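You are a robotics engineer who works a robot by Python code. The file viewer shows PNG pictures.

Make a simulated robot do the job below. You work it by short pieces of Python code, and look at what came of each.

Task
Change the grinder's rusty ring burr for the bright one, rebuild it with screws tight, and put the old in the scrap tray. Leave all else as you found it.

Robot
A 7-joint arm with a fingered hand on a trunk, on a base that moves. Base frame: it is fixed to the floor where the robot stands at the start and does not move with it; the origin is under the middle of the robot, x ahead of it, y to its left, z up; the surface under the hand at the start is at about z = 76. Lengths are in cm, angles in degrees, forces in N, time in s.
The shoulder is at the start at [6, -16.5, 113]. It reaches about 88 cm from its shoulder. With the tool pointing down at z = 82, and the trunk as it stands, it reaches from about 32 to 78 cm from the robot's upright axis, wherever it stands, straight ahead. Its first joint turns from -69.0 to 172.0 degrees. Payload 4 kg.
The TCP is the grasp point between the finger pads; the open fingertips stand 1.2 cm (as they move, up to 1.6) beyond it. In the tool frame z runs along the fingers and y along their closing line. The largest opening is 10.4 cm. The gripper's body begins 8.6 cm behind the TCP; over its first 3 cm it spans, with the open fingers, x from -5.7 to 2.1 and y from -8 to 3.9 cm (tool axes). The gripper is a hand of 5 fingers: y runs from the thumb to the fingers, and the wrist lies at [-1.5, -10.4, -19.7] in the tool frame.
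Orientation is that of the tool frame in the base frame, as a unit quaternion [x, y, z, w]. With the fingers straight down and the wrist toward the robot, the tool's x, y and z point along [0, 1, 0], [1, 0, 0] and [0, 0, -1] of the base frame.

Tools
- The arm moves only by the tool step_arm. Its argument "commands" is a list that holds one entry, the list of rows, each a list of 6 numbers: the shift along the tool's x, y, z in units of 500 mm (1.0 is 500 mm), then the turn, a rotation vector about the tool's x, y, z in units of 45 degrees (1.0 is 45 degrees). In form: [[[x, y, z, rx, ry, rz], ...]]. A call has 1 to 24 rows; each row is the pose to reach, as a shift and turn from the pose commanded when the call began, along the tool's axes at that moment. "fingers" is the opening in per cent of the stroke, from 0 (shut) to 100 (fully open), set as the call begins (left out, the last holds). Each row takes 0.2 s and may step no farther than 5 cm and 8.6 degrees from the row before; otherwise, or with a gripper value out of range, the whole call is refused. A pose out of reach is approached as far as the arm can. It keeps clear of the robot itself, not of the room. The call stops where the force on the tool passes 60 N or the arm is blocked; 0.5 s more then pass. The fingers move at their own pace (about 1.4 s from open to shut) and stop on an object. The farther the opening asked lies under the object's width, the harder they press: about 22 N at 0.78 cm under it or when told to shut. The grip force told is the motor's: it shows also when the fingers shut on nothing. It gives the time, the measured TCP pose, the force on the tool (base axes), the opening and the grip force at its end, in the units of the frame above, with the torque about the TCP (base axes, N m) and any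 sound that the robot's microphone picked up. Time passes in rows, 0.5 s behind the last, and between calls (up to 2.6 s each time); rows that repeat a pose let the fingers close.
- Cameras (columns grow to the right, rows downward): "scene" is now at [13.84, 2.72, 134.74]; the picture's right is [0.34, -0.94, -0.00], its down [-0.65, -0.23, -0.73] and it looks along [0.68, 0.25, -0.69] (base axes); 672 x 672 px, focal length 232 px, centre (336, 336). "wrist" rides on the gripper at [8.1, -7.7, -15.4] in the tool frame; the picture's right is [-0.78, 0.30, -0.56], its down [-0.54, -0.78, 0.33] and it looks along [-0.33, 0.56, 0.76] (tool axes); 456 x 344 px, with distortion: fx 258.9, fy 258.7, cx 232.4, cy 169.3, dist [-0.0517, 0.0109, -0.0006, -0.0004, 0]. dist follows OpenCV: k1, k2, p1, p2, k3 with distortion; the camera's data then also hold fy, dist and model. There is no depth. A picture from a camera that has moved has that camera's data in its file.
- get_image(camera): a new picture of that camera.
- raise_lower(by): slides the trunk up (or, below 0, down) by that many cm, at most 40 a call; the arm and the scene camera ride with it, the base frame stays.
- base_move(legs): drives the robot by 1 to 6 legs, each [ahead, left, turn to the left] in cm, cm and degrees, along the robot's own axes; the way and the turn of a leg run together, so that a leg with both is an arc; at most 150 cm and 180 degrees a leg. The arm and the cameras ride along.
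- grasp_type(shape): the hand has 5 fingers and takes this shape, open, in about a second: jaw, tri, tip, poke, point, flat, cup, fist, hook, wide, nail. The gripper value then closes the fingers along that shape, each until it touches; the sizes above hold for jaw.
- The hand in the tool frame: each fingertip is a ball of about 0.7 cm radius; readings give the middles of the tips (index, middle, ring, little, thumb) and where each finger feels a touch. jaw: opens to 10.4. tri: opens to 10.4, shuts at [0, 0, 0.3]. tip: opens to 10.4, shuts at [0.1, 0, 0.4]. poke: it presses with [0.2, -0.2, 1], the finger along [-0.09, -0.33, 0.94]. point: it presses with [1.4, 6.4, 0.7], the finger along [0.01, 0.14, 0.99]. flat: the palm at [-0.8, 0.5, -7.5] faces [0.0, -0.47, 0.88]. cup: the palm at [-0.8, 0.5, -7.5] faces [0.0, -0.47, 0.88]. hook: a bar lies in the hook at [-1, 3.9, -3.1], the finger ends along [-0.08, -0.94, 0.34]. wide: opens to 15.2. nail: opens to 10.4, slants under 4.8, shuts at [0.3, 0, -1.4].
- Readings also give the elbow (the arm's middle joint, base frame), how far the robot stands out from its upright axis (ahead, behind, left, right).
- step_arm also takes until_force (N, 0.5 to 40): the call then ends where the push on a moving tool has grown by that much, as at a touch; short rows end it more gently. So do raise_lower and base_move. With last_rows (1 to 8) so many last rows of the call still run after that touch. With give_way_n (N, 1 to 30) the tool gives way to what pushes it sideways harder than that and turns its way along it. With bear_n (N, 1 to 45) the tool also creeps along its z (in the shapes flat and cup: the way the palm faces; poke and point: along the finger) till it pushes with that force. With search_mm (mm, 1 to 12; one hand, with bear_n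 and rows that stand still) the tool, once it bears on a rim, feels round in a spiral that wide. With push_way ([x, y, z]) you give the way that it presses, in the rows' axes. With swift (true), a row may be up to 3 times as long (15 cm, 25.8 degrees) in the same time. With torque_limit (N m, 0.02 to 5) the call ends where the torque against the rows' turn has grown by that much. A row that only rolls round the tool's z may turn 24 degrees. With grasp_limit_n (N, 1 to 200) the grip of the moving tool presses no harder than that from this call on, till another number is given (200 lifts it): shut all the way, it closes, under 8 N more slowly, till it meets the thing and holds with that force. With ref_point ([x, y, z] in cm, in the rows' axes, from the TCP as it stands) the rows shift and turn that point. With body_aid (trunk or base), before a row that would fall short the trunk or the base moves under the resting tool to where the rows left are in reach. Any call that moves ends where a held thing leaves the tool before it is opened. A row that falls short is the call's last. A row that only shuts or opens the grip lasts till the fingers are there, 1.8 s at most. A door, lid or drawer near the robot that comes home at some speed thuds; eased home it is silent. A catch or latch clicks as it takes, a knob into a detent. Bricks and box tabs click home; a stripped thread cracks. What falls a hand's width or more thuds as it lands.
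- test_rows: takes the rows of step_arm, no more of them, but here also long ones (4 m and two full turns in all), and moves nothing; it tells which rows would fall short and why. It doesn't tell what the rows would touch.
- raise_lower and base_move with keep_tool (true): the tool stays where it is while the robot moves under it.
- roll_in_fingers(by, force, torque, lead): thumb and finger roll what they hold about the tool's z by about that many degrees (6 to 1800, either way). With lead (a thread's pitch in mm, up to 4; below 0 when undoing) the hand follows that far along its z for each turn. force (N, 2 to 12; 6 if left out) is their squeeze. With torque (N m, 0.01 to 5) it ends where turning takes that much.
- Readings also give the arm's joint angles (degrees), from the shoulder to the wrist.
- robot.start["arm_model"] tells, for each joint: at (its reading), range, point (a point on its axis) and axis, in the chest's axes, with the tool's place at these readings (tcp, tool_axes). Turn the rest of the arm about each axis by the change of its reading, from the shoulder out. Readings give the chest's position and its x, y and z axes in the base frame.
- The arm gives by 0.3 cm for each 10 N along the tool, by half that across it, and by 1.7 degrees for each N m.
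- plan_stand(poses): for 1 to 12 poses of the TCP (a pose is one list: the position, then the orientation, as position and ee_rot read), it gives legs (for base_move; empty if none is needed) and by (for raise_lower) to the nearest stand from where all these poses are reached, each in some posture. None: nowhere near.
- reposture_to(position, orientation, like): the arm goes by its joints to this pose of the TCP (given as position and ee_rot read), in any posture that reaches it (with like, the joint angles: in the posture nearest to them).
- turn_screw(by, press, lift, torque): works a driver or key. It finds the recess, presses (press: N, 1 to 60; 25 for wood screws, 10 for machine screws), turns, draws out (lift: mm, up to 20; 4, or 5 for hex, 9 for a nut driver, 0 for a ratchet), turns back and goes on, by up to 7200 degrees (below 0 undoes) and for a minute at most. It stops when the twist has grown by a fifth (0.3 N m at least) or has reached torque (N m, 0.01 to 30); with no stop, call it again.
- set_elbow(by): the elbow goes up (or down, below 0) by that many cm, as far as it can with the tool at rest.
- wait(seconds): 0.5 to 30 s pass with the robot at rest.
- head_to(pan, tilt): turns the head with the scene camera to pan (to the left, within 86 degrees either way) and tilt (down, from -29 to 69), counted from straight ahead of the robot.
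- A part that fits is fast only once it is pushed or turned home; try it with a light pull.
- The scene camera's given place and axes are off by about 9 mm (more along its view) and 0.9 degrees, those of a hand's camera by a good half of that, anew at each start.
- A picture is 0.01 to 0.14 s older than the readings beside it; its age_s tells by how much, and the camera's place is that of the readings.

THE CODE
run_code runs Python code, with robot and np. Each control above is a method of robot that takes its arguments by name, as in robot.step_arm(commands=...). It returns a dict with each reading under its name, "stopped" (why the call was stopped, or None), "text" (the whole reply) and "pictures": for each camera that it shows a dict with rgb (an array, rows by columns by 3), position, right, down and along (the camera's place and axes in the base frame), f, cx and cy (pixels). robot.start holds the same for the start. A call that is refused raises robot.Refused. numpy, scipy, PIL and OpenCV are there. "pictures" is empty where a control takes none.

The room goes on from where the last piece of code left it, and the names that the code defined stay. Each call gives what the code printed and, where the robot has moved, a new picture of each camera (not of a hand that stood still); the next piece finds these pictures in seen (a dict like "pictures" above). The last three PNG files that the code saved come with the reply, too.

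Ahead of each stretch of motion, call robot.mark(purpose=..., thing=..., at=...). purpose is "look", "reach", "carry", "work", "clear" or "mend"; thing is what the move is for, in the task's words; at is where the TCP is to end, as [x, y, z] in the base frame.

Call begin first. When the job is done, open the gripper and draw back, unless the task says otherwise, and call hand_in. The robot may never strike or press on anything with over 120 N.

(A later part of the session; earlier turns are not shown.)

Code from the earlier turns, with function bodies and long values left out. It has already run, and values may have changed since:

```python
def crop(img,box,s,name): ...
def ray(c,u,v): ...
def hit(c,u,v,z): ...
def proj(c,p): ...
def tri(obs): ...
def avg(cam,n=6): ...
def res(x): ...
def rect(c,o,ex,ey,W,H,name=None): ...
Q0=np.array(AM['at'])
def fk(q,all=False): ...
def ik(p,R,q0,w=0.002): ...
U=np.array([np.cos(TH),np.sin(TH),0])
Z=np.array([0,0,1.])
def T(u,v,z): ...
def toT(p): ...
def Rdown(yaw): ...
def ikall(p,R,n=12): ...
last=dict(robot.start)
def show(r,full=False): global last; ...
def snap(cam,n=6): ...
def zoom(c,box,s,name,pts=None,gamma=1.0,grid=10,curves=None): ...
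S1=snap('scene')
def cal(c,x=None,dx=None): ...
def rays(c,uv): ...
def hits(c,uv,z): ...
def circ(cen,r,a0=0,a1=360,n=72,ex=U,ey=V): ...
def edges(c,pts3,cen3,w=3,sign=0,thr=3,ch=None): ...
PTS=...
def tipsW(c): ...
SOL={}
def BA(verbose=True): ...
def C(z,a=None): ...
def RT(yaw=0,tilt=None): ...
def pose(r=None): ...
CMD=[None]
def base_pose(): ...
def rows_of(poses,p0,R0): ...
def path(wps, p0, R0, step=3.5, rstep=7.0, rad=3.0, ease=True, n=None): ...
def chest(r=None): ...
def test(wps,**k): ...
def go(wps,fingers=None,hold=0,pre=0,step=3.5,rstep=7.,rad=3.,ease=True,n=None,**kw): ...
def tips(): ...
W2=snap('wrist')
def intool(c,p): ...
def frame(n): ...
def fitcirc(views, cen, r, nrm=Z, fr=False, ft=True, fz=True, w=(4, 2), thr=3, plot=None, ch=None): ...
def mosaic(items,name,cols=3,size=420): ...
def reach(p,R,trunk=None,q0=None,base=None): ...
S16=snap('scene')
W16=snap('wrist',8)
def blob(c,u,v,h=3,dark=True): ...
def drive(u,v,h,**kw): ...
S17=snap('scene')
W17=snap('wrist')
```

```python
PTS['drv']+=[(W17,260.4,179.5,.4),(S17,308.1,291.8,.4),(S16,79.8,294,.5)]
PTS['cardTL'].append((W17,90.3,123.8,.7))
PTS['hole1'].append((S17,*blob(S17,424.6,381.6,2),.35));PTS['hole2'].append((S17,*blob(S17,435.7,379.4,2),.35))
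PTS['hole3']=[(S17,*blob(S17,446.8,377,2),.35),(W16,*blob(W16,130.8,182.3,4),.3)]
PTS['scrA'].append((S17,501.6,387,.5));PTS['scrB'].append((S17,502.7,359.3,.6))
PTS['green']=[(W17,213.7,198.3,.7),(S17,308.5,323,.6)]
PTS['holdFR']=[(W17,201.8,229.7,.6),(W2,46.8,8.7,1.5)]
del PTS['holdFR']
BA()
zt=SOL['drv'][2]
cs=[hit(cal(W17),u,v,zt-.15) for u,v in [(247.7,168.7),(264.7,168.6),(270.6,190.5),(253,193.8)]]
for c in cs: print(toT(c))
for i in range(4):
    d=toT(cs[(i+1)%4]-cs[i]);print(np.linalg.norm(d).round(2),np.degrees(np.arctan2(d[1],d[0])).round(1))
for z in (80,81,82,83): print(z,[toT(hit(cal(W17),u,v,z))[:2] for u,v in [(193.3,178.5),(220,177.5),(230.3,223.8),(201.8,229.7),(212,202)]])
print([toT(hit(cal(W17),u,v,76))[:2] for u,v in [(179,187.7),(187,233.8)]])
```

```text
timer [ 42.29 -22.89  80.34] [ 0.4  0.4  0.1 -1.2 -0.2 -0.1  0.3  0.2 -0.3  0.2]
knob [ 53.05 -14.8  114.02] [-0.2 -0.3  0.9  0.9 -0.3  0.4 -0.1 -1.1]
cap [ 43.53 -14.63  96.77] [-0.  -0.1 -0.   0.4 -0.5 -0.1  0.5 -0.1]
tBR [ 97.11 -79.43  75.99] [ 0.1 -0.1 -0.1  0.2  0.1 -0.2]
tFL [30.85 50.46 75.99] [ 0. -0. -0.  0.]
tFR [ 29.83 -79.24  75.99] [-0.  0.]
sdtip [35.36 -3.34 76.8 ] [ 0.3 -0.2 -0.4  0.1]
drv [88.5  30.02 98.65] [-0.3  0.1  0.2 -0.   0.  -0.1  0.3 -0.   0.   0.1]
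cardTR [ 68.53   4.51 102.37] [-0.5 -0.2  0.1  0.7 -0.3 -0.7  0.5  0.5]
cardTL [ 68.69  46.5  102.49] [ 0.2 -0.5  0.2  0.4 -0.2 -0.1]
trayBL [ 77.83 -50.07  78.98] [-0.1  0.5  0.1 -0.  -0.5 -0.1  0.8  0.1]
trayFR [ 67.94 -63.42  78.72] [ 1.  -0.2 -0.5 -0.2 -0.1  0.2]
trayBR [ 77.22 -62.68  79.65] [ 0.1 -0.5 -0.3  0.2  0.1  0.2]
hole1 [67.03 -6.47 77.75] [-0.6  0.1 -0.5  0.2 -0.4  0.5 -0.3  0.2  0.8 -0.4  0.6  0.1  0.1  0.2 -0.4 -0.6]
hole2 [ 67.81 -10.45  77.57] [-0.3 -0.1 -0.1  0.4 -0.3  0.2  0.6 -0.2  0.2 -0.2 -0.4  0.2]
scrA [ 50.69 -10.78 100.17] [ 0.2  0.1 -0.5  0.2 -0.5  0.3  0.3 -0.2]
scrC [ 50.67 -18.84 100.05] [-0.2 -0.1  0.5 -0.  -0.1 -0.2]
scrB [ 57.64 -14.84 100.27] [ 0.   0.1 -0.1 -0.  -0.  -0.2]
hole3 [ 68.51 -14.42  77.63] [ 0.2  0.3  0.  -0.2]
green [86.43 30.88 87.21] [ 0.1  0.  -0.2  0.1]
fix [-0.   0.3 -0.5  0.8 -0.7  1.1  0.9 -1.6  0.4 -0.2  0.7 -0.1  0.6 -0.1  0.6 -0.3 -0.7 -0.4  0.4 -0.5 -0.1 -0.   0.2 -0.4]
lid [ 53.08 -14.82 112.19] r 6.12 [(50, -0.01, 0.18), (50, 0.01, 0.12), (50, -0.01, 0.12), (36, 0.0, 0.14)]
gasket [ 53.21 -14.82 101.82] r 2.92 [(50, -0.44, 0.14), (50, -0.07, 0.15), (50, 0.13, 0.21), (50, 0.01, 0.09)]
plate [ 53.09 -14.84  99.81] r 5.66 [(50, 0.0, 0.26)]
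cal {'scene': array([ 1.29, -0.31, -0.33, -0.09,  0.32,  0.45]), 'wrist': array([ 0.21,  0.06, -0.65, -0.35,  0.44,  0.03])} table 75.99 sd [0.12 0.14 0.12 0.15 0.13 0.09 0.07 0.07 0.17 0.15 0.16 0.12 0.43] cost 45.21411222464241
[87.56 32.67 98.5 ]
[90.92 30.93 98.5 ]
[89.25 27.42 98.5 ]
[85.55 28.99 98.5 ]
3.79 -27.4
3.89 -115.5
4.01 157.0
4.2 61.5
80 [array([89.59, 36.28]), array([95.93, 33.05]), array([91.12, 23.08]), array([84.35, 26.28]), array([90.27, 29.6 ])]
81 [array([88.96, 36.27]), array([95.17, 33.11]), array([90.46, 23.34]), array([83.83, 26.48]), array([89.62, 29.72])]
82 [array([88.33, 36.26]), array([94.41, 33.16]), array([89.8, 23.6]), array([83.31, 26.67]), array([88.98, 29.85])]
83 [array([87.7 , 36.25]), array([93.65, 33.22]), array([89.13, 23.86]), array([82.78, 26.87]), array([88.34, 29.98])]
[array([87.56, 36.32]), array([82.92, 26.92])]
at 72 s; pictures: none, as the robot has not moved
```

```python
DRV=T(88.42,30.0,0)
w=[(DRV+Z*106-U*4,RT(-20)),(DRV+Z*103,RT(-26)),(DRV+Z*95,RT(-26))]
test(w)
qA=np.array(last['joint angles'])
for nm,p,yw in (('drv',DRV+Z*95,-26),('drv up',DRV+Z*106,-26),('over card',T(68,10,126),-26),('grind',C(118),-26),('grind',C(118),-45),('blk',T(68,-10,96),-26),('blk',T(68,-10,96),0)):
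    for q0 in (qA,np.array([120,30,-120,80,80,-50,60.]),np.array([60,30,-30,80,40,-90,30.])):
        e,q,el,wr=reach(p,RT(yw),None,q0); print(nm,yw,round(e,1),q.round(),el.round(),wr.round())
```

```text
13 would fall short: row 10, 11, 12, 13 (row 10: joint 1, 2 at its end (1 is at the shoulder); short by 0.8 cm and 1.0 degrees; another posture of the arm reaches the last pose; with body_aid the robot looks for a place from which the rows are in reach)
fingertips at the last pose, as now bent (base frame): [[75.0, 65.4, 96.1], [74.9, 63.7, 96.0], [75.0, 62.1, 96.3], [74.4, 60.5, 98.3], [59.0, 65.0, 96.1]]
drv -26 3.7 [-64. 145.  38.  79.  79. -58. 101.] [ 58.   8. 130.] [ 76.  30. 116.]
drv -26 0.0 [ 107.   31. -132.   67.   77.  -65.   96.] [ 59.  11. 126.] [ 78.  33. 115.]
drv -26 0.0 [ 60.  27. -37.  67.  13. -97.  65.] [ 57.  12. 105.] [ 78.  33. 115.]
drv up -26 1.0 [-64. 145.  54.  70.  79. -75.  88.] [ 58.   8. 131.] [ 78.  32. 126.]
drv up -26 0.0 [ 117.   32. -130.   67.   83.  -73.   87.] [ 57.  10. 131.] [ 78.  33. 126.]
drv up -26 0.0 [  71.   27.  -37.   67.   15. -106.   60.] [ 59.  13. 111.] [ 78.  33. 126.]
over card -26 0.0 [  3. 127.  21. 108.  96. -91.  78.] [ 39. -12. 140.] [ 58.  13. 146.]
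over card -26 0.0 [ 155.   69. -118.  108.   82. -113.   78.] [ 46. -13. 131.] [ 58.  13. 146.]
over card -26 0.0 [ 154.   69. -116.  108.   81. -113.   78.] [ 46. -13. 131.] [ 58.  13. 146.]
grind -26 0.0 [ 71. 145. -50. 124.  95. -76.  42.] [ 13. -19. 129.] [ 43. -12. 138.]
grind -26 0.0 [ 112.  123.  -58.  124.   77. -113.   40.] [ 25. -22. 114.] [ 43. -12. 138.]
grind -26 0.8 [ -64.   56.  119.  125.   76. -113.   38.] [ 25. -22. 112.] [ 43. -12. 137.]
grind -45 0.0 [ 63. 145. -46. 126.  90. -81.  65.] [ 15. -18. 132.] [ 45.  -9. 138.]
grind -45 0.0 [  96.  125.  -52.  126.   75. -113.   61.] [ 23. -22. 118.] [ 45.  -9. 138.]
grind -45 0.0 [  96.  125.  -52.  126.   75. -113.   61.] [ 23. -22. 118.] [ 45.  -9. 138.]
blk -26 0.0 [  9. 128. -52. 118.  54. -31. 101.] [ 37. -14. 139.] [ 58.  -7. 116.]
blk -26 0.0 [ 106.  115. -106.  118.   51.  -73.   63.] [ 30. -22. 115.] [ 58.  -7. 116.]
blk -26 0.0 [   2.   33.   50.  118.   16. -107.   15.] [37. -5. 91.] [ 58.  -7. 116.]
blk 0 0.0 [ 13. 129. -60. 114.  68.  -9.  62.] [ 36. -14. 139.] [ 58. -11. 116.]
blk 0 0.0 [ 104.  119. -103.  114.   67.  -58.   28.] [ 27. -22. 115.] [ 58. -11. 116.]
blk 0 0.0 [   2.   34.   57.  114.   35. -105.   -9.] [37. -6. 92.] [ 58. -11. 116.]
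at 72 s; pictures: scene, wrist
```

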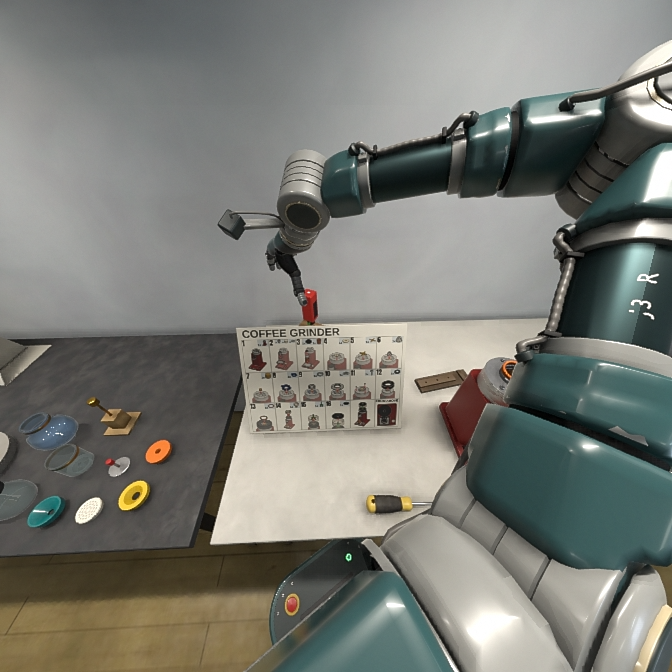

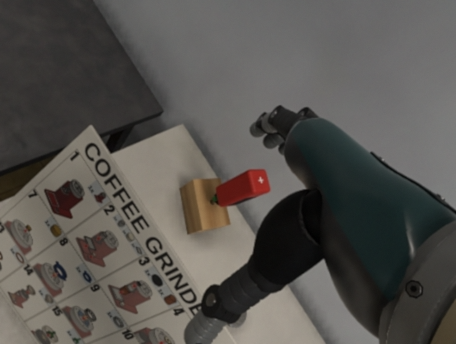

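```python
for base in [(12.7,23.5,36),(12.7,23.5,42),(12.7,23.5,48),(13,26,38),(13,26,44)]:
    for z in (95,104):
        e,q,el,wr=reach(DRV+Z*z,RT(-26),119,qA,base); print(base,z,round(e,1),q.round(),el.round())
```

```text
(12.7, 23.5, 36) 95 0.0 [-63. 143.  29.  74.  84. -57. 100.] [ 59.  13. 130.]
(12.7, 23.5, 36) 104 0.0 [-53. 143.  30.  74.  90. -64.  92.] [ 57.  11. 134.]
(12.7, 23.5, 42) 95 0.0 [-58. 134.  26.  78.  81. -59. 101.] [ 60.  12. 130.]
(12.7, 23.5, 42) 104 0.0 [-48. 134.  25.  78.  87. -65.  93.] [ 58.  11. 134.]
(12.7, 23.5, 48) 95 0.0 [-53. 125.  22.  82.  77. -61. 102.] [ 60.  11. 130.]
(12.7, 23.5, 48) 104 0.0 [-41. 126.  21.  82.  82. -68.  94.] [ 59.  10. 133.]
(13, 26, 38) 95 0.0 [-59. 136.  27.  79.  81. -57. 101.] [ 59.  13. 130.]
(13, 26, 38) 104 0.0 [-49. 136.  27.  79.  87. -64.  92.] [ 57.  11. 134.]
(13, 26, 44) 95 0.0 [-54. 127.  23.  82.  77. -60. 101.] [ 60.  12. 130.]
(13, 26, 44) 104 0.0 [-43. 128.  22.  82.  83. -67.  93.] [ 58.  10. 134.]
at 72 s; pictures: none, as the robot has not moved
```

```python
robot.mark(purpose='reach',thing='electric driver',at=(DRV+Z*95).tolist())
drive(12.7,23.5,39,keep_tool=True)
show(robot.grasp_type(shape='jaw')); CMD[0]=None
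Rd=RT(-26); xd=Rd[:,0]; yd=Rd[:,1]
w=[(DRV+Z*107.5-U*5,RT(-17)),(DRV+Z*101.5+xd*.25,Rd)]
test(w+[(DRV+Z*94.5,Rd)])
go(w,fingers=75); tips()
S18=snap('scene');W18=snap('wrist',8)
zoom(W18,(130,130,290,290),7,'a.png',gamma=.7)
```

```text
t 74.5 T [ 69.57  32.62 112.86] yaw 28.3 z [-0.  0. -1.] F [-0.39 -0.37 -0.5 ] M [ 0.   -0.02  0.05] w 14.58 ff 0.0 stop None
base [12.55 23.22] 39.0
t 75.4 T [ 69.59  32.6  112.86] yaw 28.3 z [-0. -0. -1.] F [ 0.43 -1.2  -0.3 ] M [0.03 0.01 0.01] w 9.79 ff 0.1 stop None
13 every row is in reach
fingertips at the last pose, as now bent (base frame): [[72.9, 65.5, 94.2], [73.1, 63.8, 94.1], [73.0, 62.1, 94.5], [72.8, 60.6, 96.4], [61.2, 65.1, 94.4]]
t 79.0 T [ 88.59  30.29 101.48] yaw -25.9 z [-0.  0. -1.] F [-0.8  -0.06 -0.1 ] M [ 0.    0.   -0.01] w 7.83 ff 0.1 stop None
    joints allow a turn about the tool's z of: [30.0, -110.0]
tips [[0.62, 4.67, 0.46], [-1.15, 4.63, 0.41], [-2.81, 4.75, -0.02], [-4.32, 4.81, -1.4], [-0.01, -4.63, 0.24]] q [-53.0, 138.5, 28.2, 77.6, 85.9, -63.6, 96.0] elbow [ 58.35  11.04 133.65] trunkz 119.22
at 79 s; pictures: scene, wrist, a.png
```

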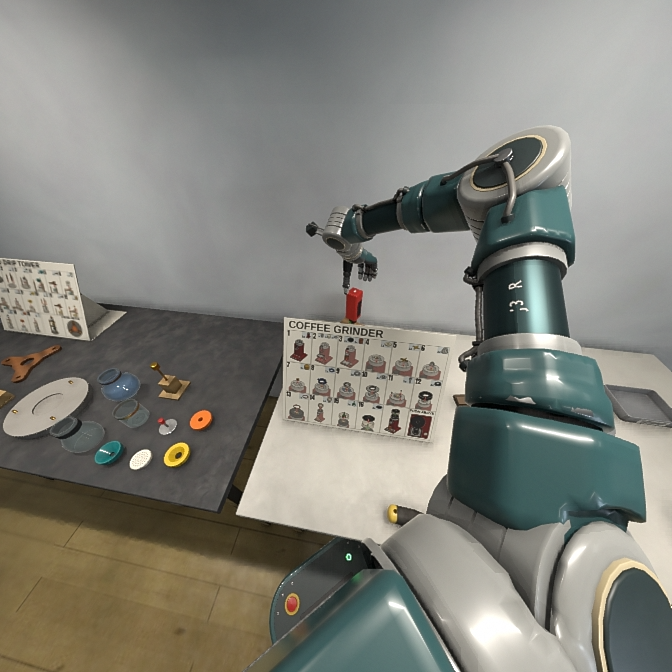

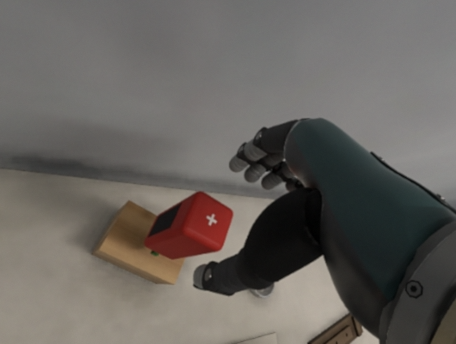

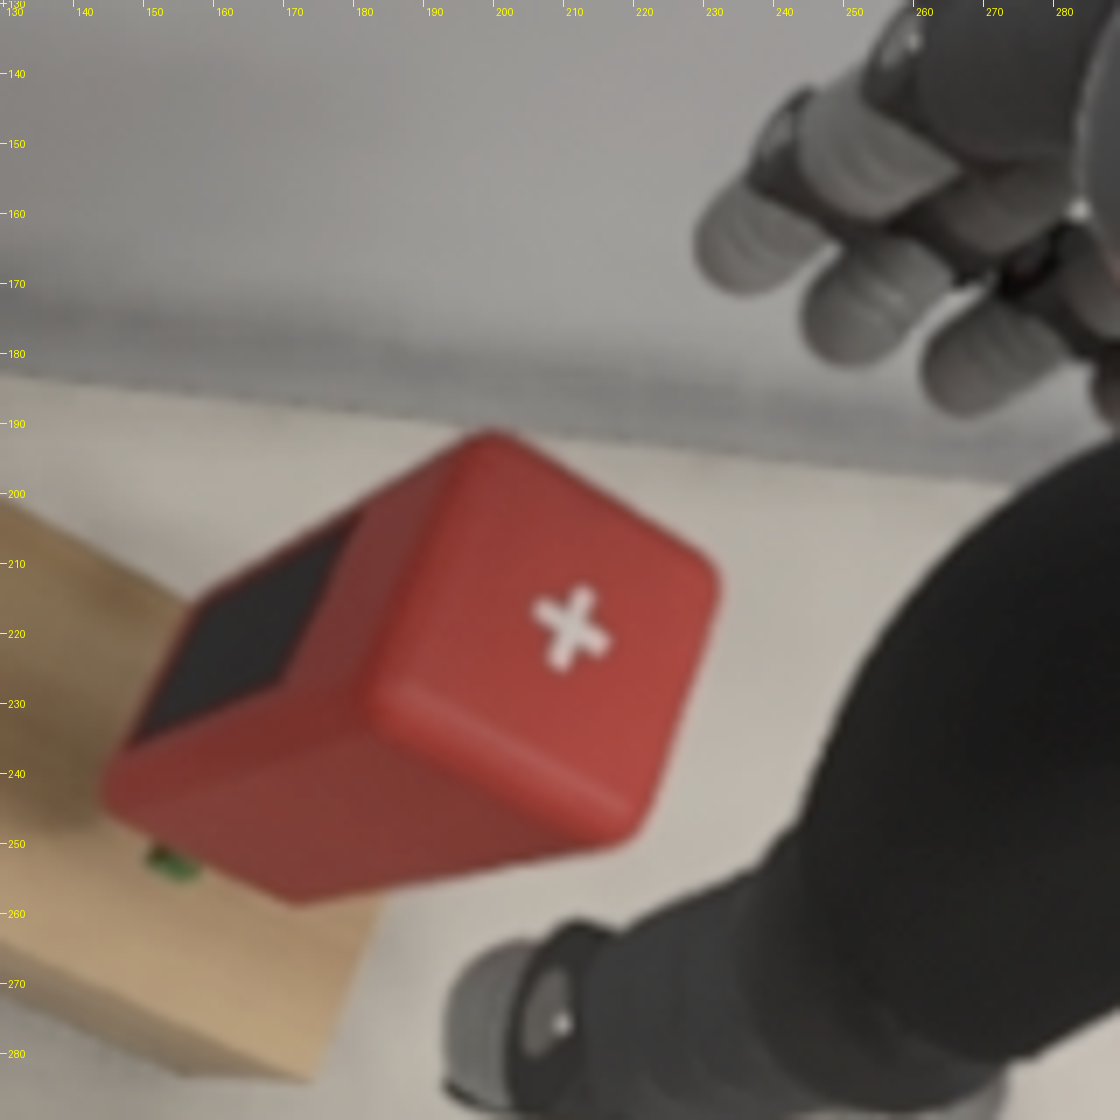

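```python
p,e=tri([(cal(W18),211.1,219.3),(cal(W17),260.4,179.5),(cal(S17),308.1,291.8)]);print(toT(p),e,intool(W18,p))
DTOP=p
g,e=tri([(cal(W18),154.8,253.5),(cal(W17),213.5,198.8),(cal(S17),308.5,323)]);print('green',toT(g),e,intool(W18,g))
def box(c0,R,hx,hy,z0,z1,n=12):
    out=[];t=np.linspace(-1,1,n)
    for z in (z0,z1):
        for s in(-1,1):
            out+= [np.c_[t*hx,0*t+s*hy,0*t+z],np.c_[0*t+s*hx,t*hy,0*t+z]]
    for sx in(-1,1):
        for sy in(-1,1): out.append(np.c_[0*t+sx*hx,0*t+sy*hy,z0+(t+1)/2*(z1-z0)])
    return c0+np.concatenate(out)@R.T
B=box(DTOP,RT(-26),1.95,1.95,0,10.3)
mosaic([(W18,188,225,50,None,[proj(cal(W18),B)]),(W17,240,190,36,None,[proj(cal(W17),B)]),(S18,354,304,22,None,[proj(cal(S18),B)]),(S1,322,295,20,None,[proj(cal(S1),B)])],'a.png',cols=2,size=640)
```

```text
[88.72 30.02 98.43] [[0.4, 0.0], [-0.2, -0.3], [0.1, 0.1]] [-0.2   0.24  3.05]
green [86.78 30.87 86.71] [[1.1, 0.1], [0.2, -0.8], [-0.0, 0.4]] [-0.31 -1.84 14.78]
at 79 s; pictures: a.png
```

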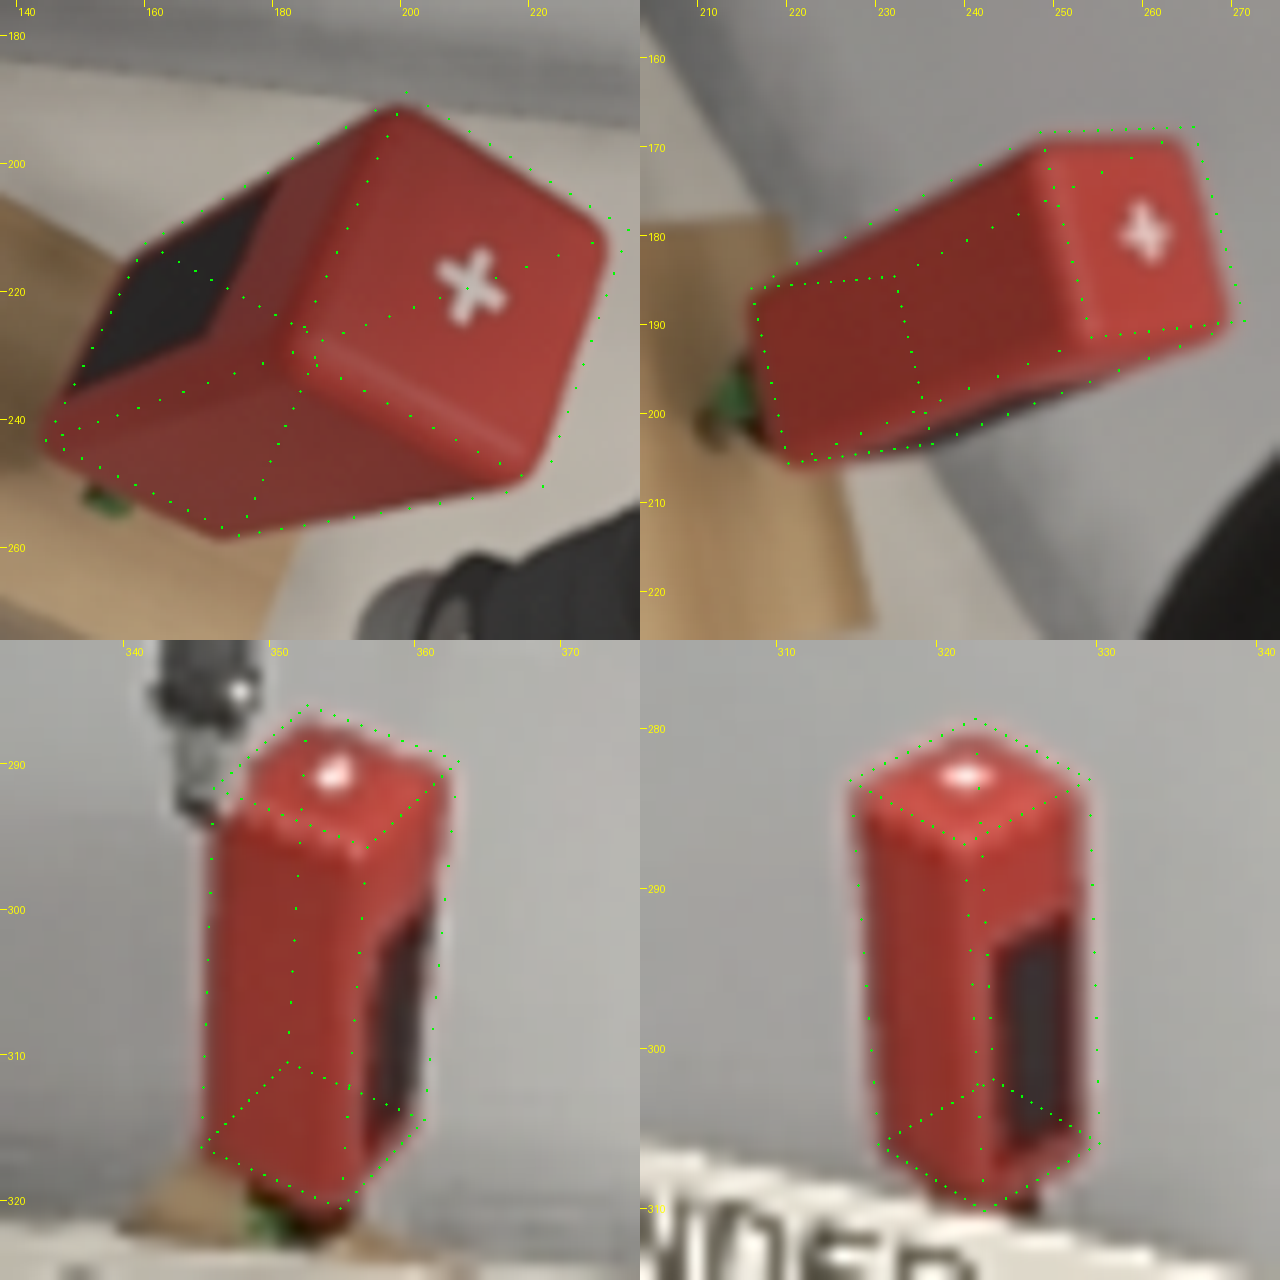

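```python
DRV=np.array([DTOP[0],DTOP[1],0.])
CMD[0]=None
go([(DRV+Z*94.3+xd*.25,Rd)],fingers=58,step=2.8)
go([],fingers=0,hold=5,grasp_limit_n=200); tips()
DRVGRIP=pose(); W19=snap('wrist',6)
zoom(W19,(130,120,330,300),6,'a.png',gamma=.7)
```

```text
t 80.5 T [88.83 30.29 94.19] yaw -25.9 z [ 0.  0. -1.] F [-0.85 -0.15  0.2 ] M [ 0.01 -0.03  0.03] w 5.97 ff 0.0 stop None
    joints allow a turn about the tool's z of: [20.0, -70.0]
t 82.7 T [88.82 30.26 94.19] yaw -25.9 z [ 0.  0. -1.] F [ 0.2  0.9 -1.1] M [ 0.05 -0.02  0.01] w 3.28 ff 22.3 stop None
    mean force: [-0.06, -0.07, 0.06]
    touch: [[0.53, 2.09, 0.45], [-1.08, 1.95, 0.4], [-2.28, 1.74, 0.01], -, [0.09, -2.08, 0.36]]
    joints allow a turn about the tool's z of: [20.0, -70.0]
tips [[0.67, 2.44, 0.36], [-1.22, 2.55, 0.45], [-2.66, 1.92, 0.01], [-4.29, 1.97, -1.21], [0.06, -2.65, 0.28]] q [-61.4, 139.3, 27.3, 76.3, 82.2, -57.3, 102.0] elbow [ 59.71  12.74 130.24] trunkz 119.22
at 83 s; pictures: scene, wrist, a.png
```

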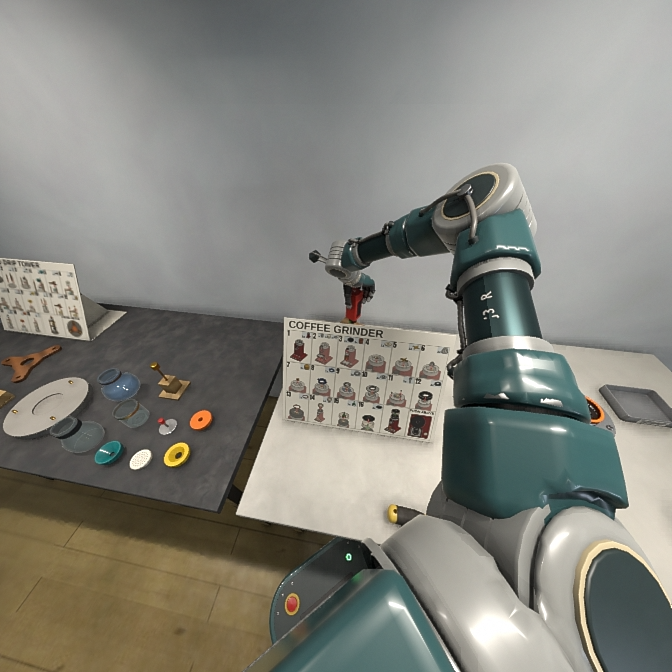

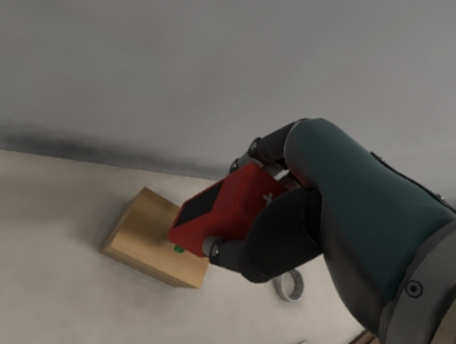

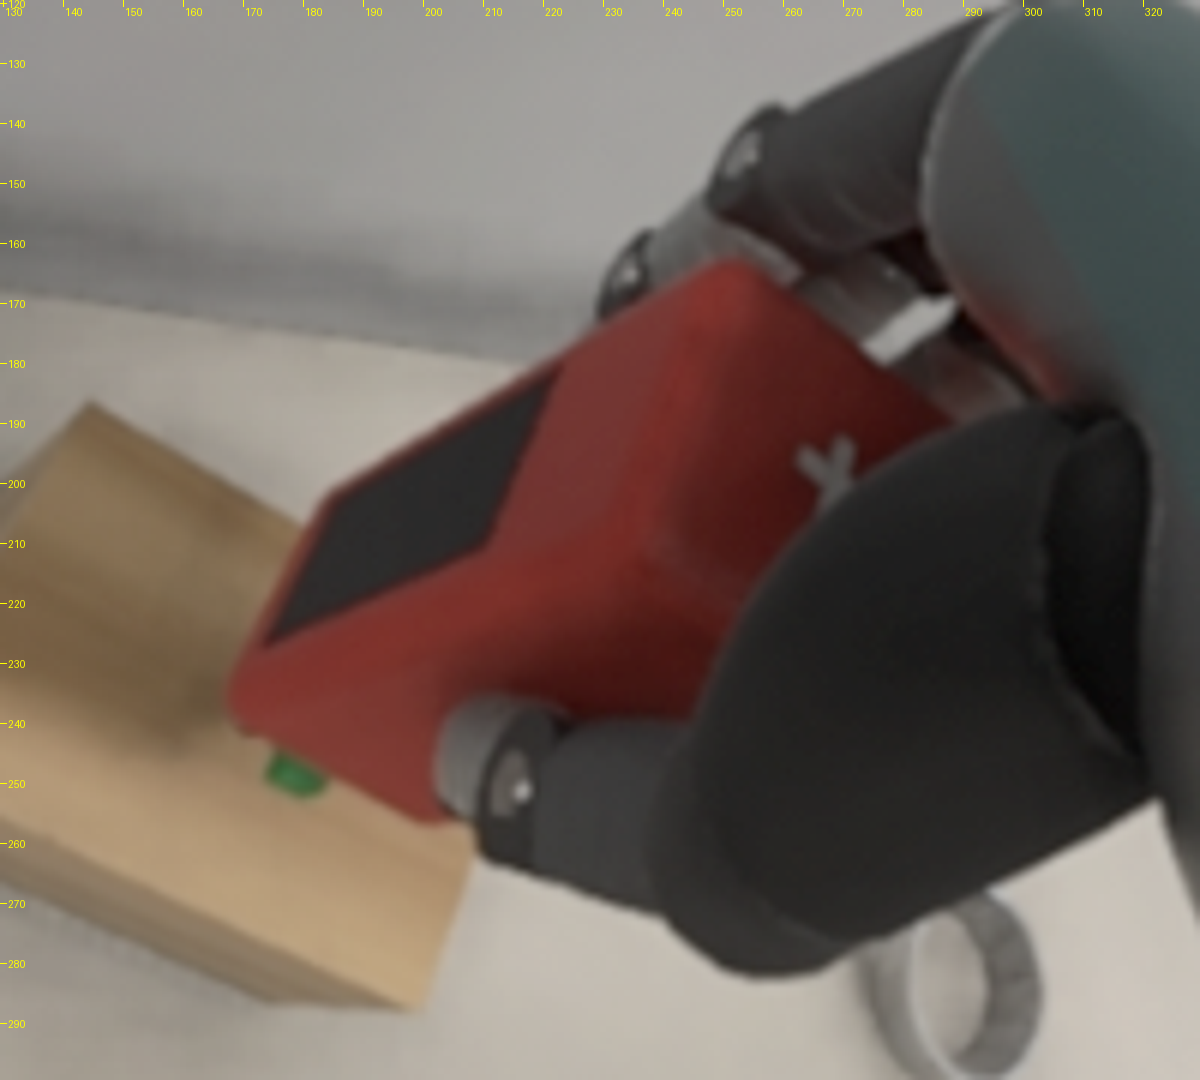

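```python
robot.mark(purpose='carry',thing='electric driver',at=(T(50.7,-10.8,118)).tolist())
p,R=base_pose()
go([(p+Z*9,None)],step=2); tips()
W20=snap('wrist',8); S20=snap('scene')
mosaic([(W20,165,240,50),(S20,354,292,30)],'a.png',cols=2,size=750)
```

```text
t 84.4 T [ 88.83  30.26 103.25] yaw -25.9 z [ 0. -0. -1.] F [-0.59  0.17 -3.9 ] M [-0.    0.01  0.  ] w 3.21 ff 22.0 stop None
    touch: [[0.6, 2.11, 0.47], [-1.13, 2.04, 0.38], [-2.31, 1.75, -0.03], -, [-0.04, -2.04, 0.31]]
    joints allow a turn about the tool's z of: [40.0, -110.0]
tips [[0.67, 2.44, 0.36], [-1.12, 2.57, 0.4], [-2.8, 1.95, 0.03], [-4.29, 1.97, -1.21], [0.0, -2.64, 0.29]] q [-51.6, 138.7, 28.6, 76.8, 86.8, -65.2, 94.0] elbow [ 58.22  10.67 133.92] trunkz 119.22
at 84 s; pictures: scene, wrist, a.png
```

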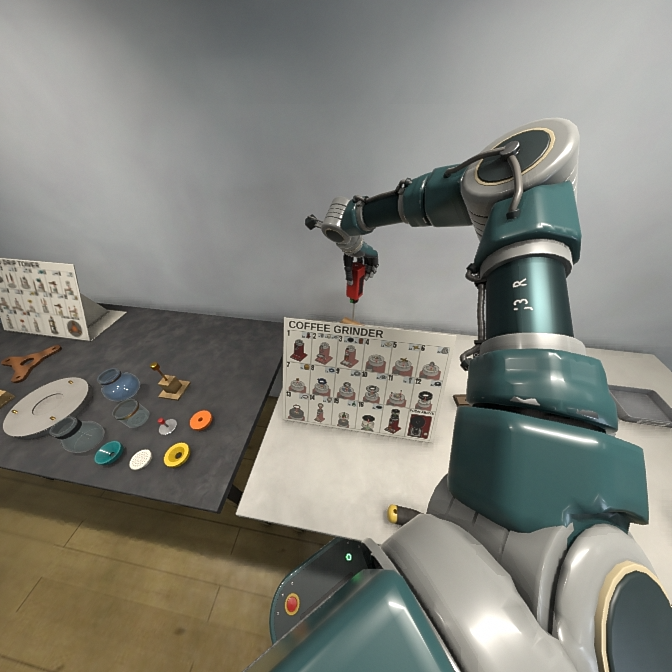

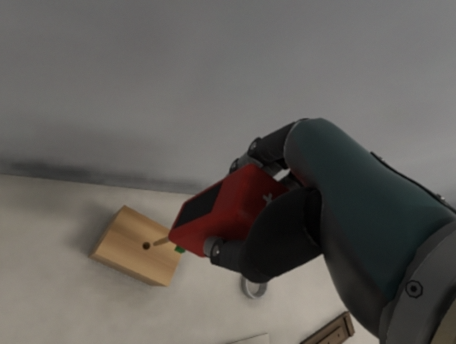

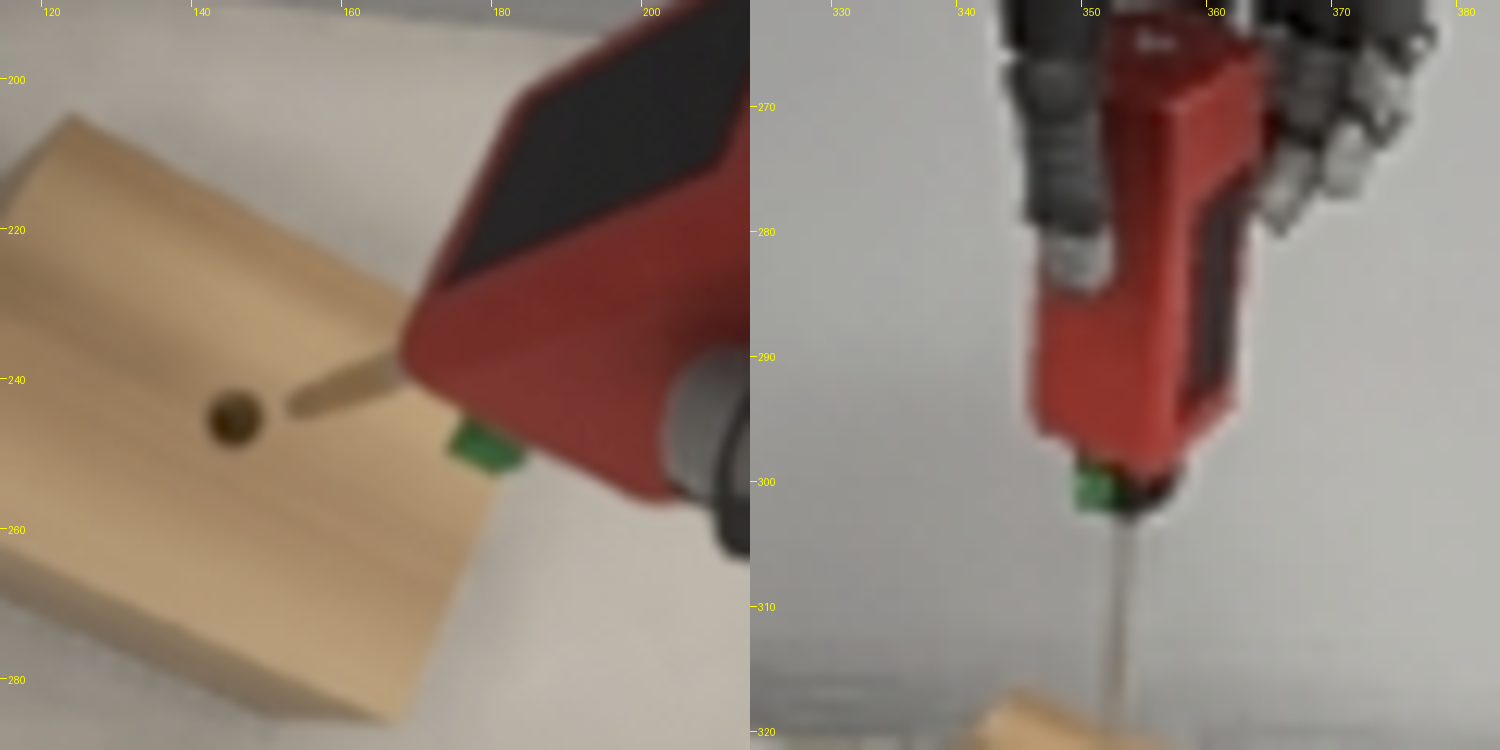

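```python
cw=cal(W20); o=intool(W20,cw['position']); d=W20['R'].T@ray(cw,152.5,244.3)
for z in (16,17,18): print(z,o+d*(z-o[2])/d[2])
HOLE=hit(cw,145.7,245.3,82.7); print('holder hole',toT(HOLE))
for base in [(5.5,-1.2,0),(8,4,0),(8,2,8)]:
    print(base,[(round(reach(p_,RT(yw),119,Q0,base)[0],1),reach(p_,RT(yw),119,Q0,base)[1].round().tolist()) for p_,yw in ((T(50.7,-10.8,118),0),(T(67,-6.5,95),0))])
def rob(x,y,z,yaw,base=None):
    bx,by,h=last['robot x, y, heading']; a=np.radians(h)
    return np.array([bx+x*np.cos(a)-y*np.sin(a),by+x*np.sin(a)+y*np.cos(a),z]),Rdown(h+yaw)
pw,Rw=rob(43,-15,124,0); print(toT(pw))
p,R=base_pose()
w=[(p+Z*12-U*2,None),(T(78,32,124),RT(0)),(pw,Rw)]
test(w)
```

```text
16 [ 0.08 -0.78 16.  ]
17 [-0.17 -0.55 17.  ]
18 [-0.43 -0.32 18.  ]
holder hole [88.49 30.08 82.7 ]
(5.5, -1.2, 0) [(np.float64(0.0), [-15.0, 145.0, 39.0, 123.0, 105.0, -53.0, 69.0]), (np.float64(4.4), [-64.0, 145.0, 50.0, 105.0, 63.0, -46.0, 85.0])]
(8, 4, 0) [(np.float64(0.0), [-8.0, 134.0, 34.0, 128.0, 103.0, -57.0, 64.0]), (np.float64(0.0), [-64.0, 145.0, 47.0, 106.0, 62.0, -47.0, 85.0])]
(8, 2, 8) [(np.float64(0.0), [-1.0, 129.0, 29.0, 132.0, 102.0, -63.0, 68.0]), (np.float64(0.0), [-58.0, 140.0, 39.0, 110.0, 60.0, -47.0, 92.0])]
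[ 55.41  38.63 124.  ]
16 every row is in reach
fingertips at the last pose, as now bent (base frame): [[34.1, 61.2, 123.5], [35.6, 60.4, 123.5], [36.9, 59.1, 123.9], [38.2, 58.6, 125.1], [32.4, 56.3, 123.6]]
at 84 s; pictures: scene, wrist
```

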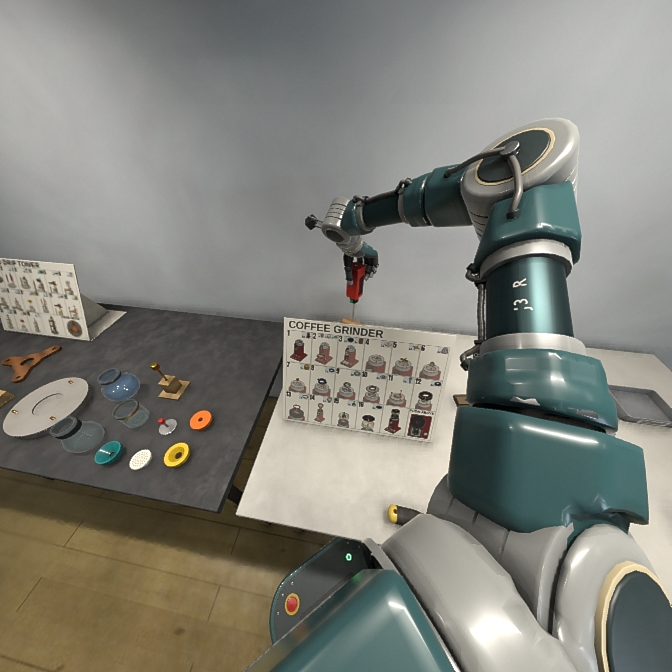

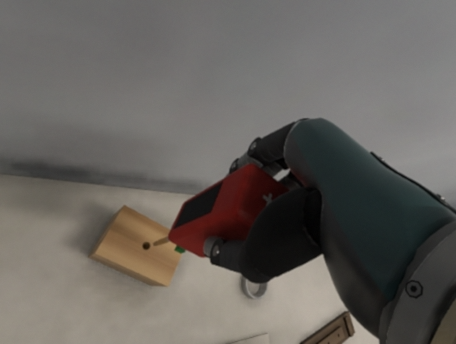

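```python
for base in [(9,5,8),(9,6,12),(10,8,8)]:
    print(base,[(round(float(reach(p_,RT(yw),119,Q0,base)[0]),1),reach(p_,RT(yw),119,Q0,base)[1].round().astype(int).tolist()) for p_,yw in ((T(50.7,-10.8,118),8),(T(50.7,-18.8,118),8),(T(67,-6.5,95),8))])
STAND=(9,6,10)
a=np.radians(STAND[2]); d=np.array([52-STAND[0],-10.8-STAND[1]])
pw,Rw=rob(d[0]*np.cos(a)+d[1]*np.sin(a),-d[0]*np.sin(a)+d[1]*np.cos(a),124,0); print(toT(pw))
p,R=base_pose()
w=[(p+Z*12-U*2,None),(T(78,30,124),RT(0)),(pw,Rw)]
go(w,step=3.5); tips()
drive(*STAND); tips()
S21=snap('scene');W21=snap('wrist')
```

```text
(9, 5, 8) [(0.0, [4, 117, 26, 133, 101, -68, 54]), (0.0, [29, 121, -6, 129, 107, -61, 35]), (0.0, [-56, 132, 37, 112, 59, -41, 79])]
(9, 6, 12) [(0.0, [9, 105, 26, 134, 97, -81, 53]), (0.0, [38, 130, -19, 129, 113, -55, 28]), (0.0, [-52, 124, 33, 115, 58, -43, 77])]
(10, 8, 8) [(0.0, [8, 106, 27, 133, 99, -78, 50]), (0.0, [36, 126, -16, 128, 113, -56, 26]), (0.0, [-53, 126, 34, 114, 59, -41, 75])]
[ 58.3   29.38 124.  ]
t 88.0 T [ 58.08  29.4  124.11] yaw 38.8 z [ 0. -0. -1.] F [-0.22 -0.23 -2.4 ] M [ 0.01 -0.02 -0.02] w 3.19 ff 22.5 stop None
    touch: [[0.66, 2.1, 0.49], [-1.09, 2.0, 0.52], [-2.28, 1.67, 0.0], -, [0.03, -2.07, 0.28]]
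    joints allow a turn about the tool's z of: [110.0, -160.0]
tips [[0.67, 2.44, 0.36], [-1.12, 2.57, 0.4], [-2.72, 1.79, -0.01], [-4.29, 1.97, -1.21], [0.0, -2.64, 0.29]] q [-4.0, 112.2, 45.5, 124.1, 104.8, -82.9, 48.5] elbow [ 49.02  -8.19 133.18] trunkz 119.1
t 90.3 T [ 51.96 -10.47 123.96] yaw 10.2 z [ 0.  0. -1.] F [ 0.74 -1.24 -3.4 ] M [ 0.01 -0.    0.01] w 3.18 ff 22.3 stop None
    touch: [[0.62, 2.08, 0.42], [-1.11, 2.03, 0.41], [-2.3, 1.7, 0.04], -, [-0.04, -2.11, 0.28]]
base [9.   6.14] 10.1
tips [[0.67, 2.44, 0.36], [-1.12, 2.57, 0.4], [-2.72, 1.79, -0.01], [-4.29, 1.97, -1.21], [0.0, -2.64, 0.29]] q [-4.0, 112.1, 45.5, 124.1, 104.8, -82.9, 48.5] elbow [ 25.76 -38.97 133.12] trunkz 119.18
at 90 s; pictures: scene, wrist
```

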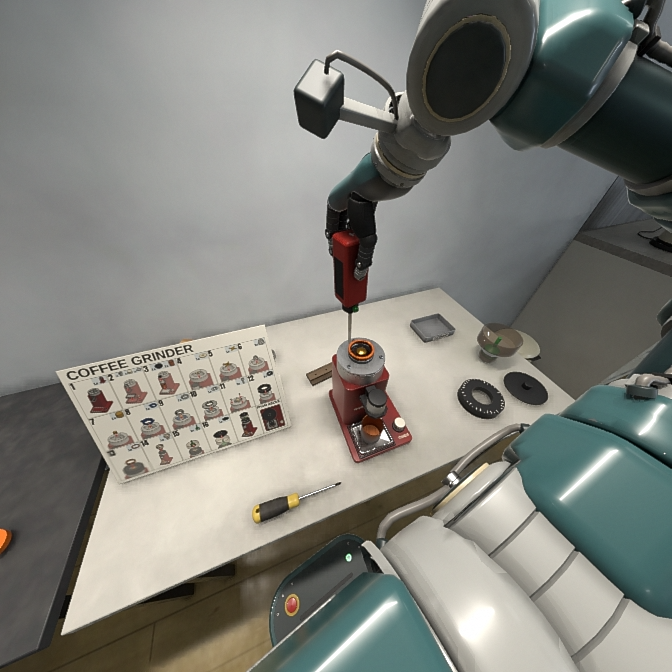

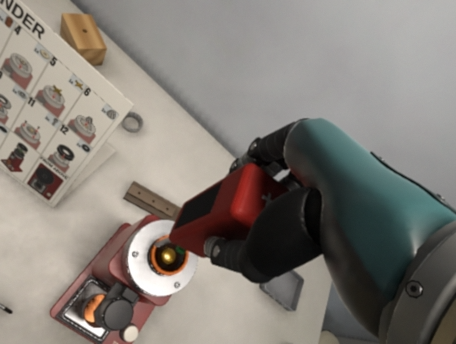

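```python
mosaic([(S21,355,335,40),(W21,160,258,45)],'a.png',cols=2,size=780)
mosaic([(S21,351,305,18),(S21,351,345,18)],'b.png',cols=2,size=600)
```

```text
at 90 s; pictures: a.png, b.png
```

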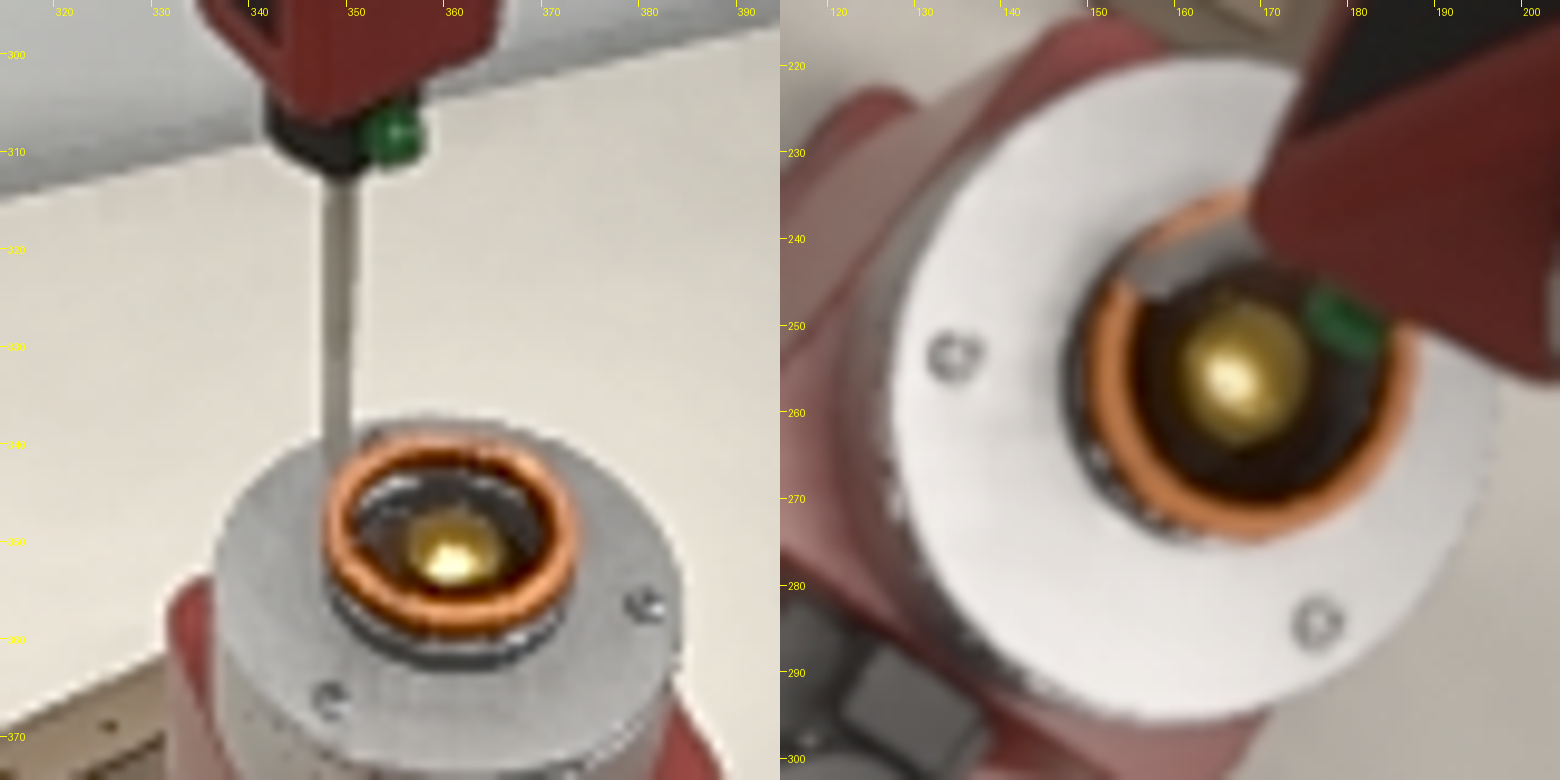

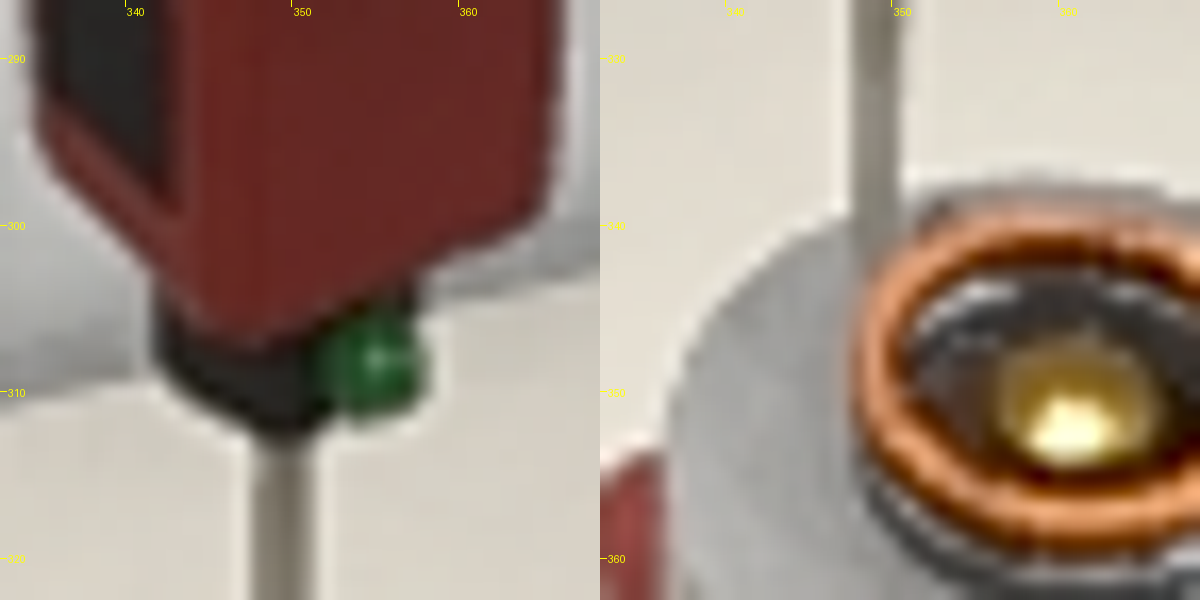

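```python
def shaftline(c,v0,v1,u0,hw=4):
    g=c['rgb'].astype(float).mean(2); out=[]
    for v in range(v0,v1):
        a=g[v,u0-hw:u0+hw+1]; bg=np.linspace(a[0],a[-1],len(a)); w=np.clip(bg-a,0,None); out.append((u0+(w*np.arange(-hw,hw+1)).sum()/w.sum(),v))
    out=np.array(out); return np.polyfit(out[:,1],out[:,0],1)
k=shaftline(S21,315,337,349); print(k,np.polyval(k,[315,343]))
def tip_from(Sc,k,v0,v1,Wc,uv):
    cs=cal(Sc);n=np.cross(ray(cs,np.polyval(k,v0),v0),ray(cs,np.polyval(k,v1),v1));cw=cal(Wc);d=ray(cw,*uv)
    t=((cs['position']-cw['position'])@n)/(d@n); return cw['position']+d*t
t=tip_from(S21,k,315,343,W21,(152.6,244.3)); print(toT(t),intool(W21,t),proj(cal(S21),t))
g,e=tri([(cal(S21),355.2,308.6),(cal(W21),179.5,250.5)]);print('green',intool(W21,g),e)
for n,a,b in (('A',(348.4,366.1),(134.7,253.6)),('C',(380.5,356.5),(176.4,284.2))):
    p,e=tri([(cal(S21),*a),(cal(W21),*b)]);print(n,toT(p),e,toT(SOL['scr'+n]),toT(hit(cal(W21),*b,100.1)))
print(toT(hit(cal(W21),*blob(W21,141.5,198.5),77.65)),toT(SOL['hole1']))
```

```text
[ -0.02 357.14] [349.56 348.88]
[ 52.61 -11.6  102.62] [-1.22  0.44 21.34] [348.68 351.25]
green [-0.26 -2.19  7.32] [[-0.0, 0.0], [0.1, 0.1]]
A [ 50.76 -10.83  99.93] [[-0.1, 0.0], [0.1, 0.2]] [ 50.69 -10.78 100.17] [ 50.73 -10.77 100.1 ]
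C [ 50.71 -18.75  99.97] [[-0.1, 0.0], [0.1, 0.1]] [ 50.67 -18.84 100.05] [ 50.69 -18.68 100.1 ]
[65.89 -8.15 77.65] [67.03 -6.47 77.75]
at 90 s; pictures: none, as the robot has not moved
```

```python
cw=cal(W21); o=intool(W21,cw['position']); d=W21['R'].T@ray(cw,152.6,244.3)
pp=[]
for z in (16,16.5,17,17.5,18):
    t=o+d*(z-o[2])/d[2]; q=proj(cal(S21),W21['tcp']+W21['R']@t); pp.append(q); print(z,t,q,np.polyval(k,q[1]))
B=box(W21['tcp']+W21['R']@[-0.25,0,-4.2],W21['R'],1.95,1.95,0,10.5)
mosaic([(S21,350,270,45,None,[proj(cal(S21),B)]),(W21,225,215,75,None,[proj(cal(W21),B)])],'a.png',cols=2,size=750)
c=dict(S21); c['rgb']=np.clip((S21['rgb'].astype(float)-100)*2.2,0,255).astype(np.uint8)
mosaic([(c,349,340,10,np.array(pp))],'b.png',cols=1,size=600)
```

```text
16 [ 0.12 -0.78 16.  ] [347.19 340.07] 348.95198743300574
16.5 [-0.01 -0.66 16.5 ] [347.34 341.22] 348.9243396048222
17 [-0.13 -0.55 17.  ] [347.49 342.34] 348.8972482533855
17.5 [-0.26 -0.43 17.5 ] [347.64 343.45] 348.87069674550634
18 [-0.38 -0.32 18.  ] [347.78 344.53] 348.8446691043477
at 90 s; pictures: a.png, b.png
```

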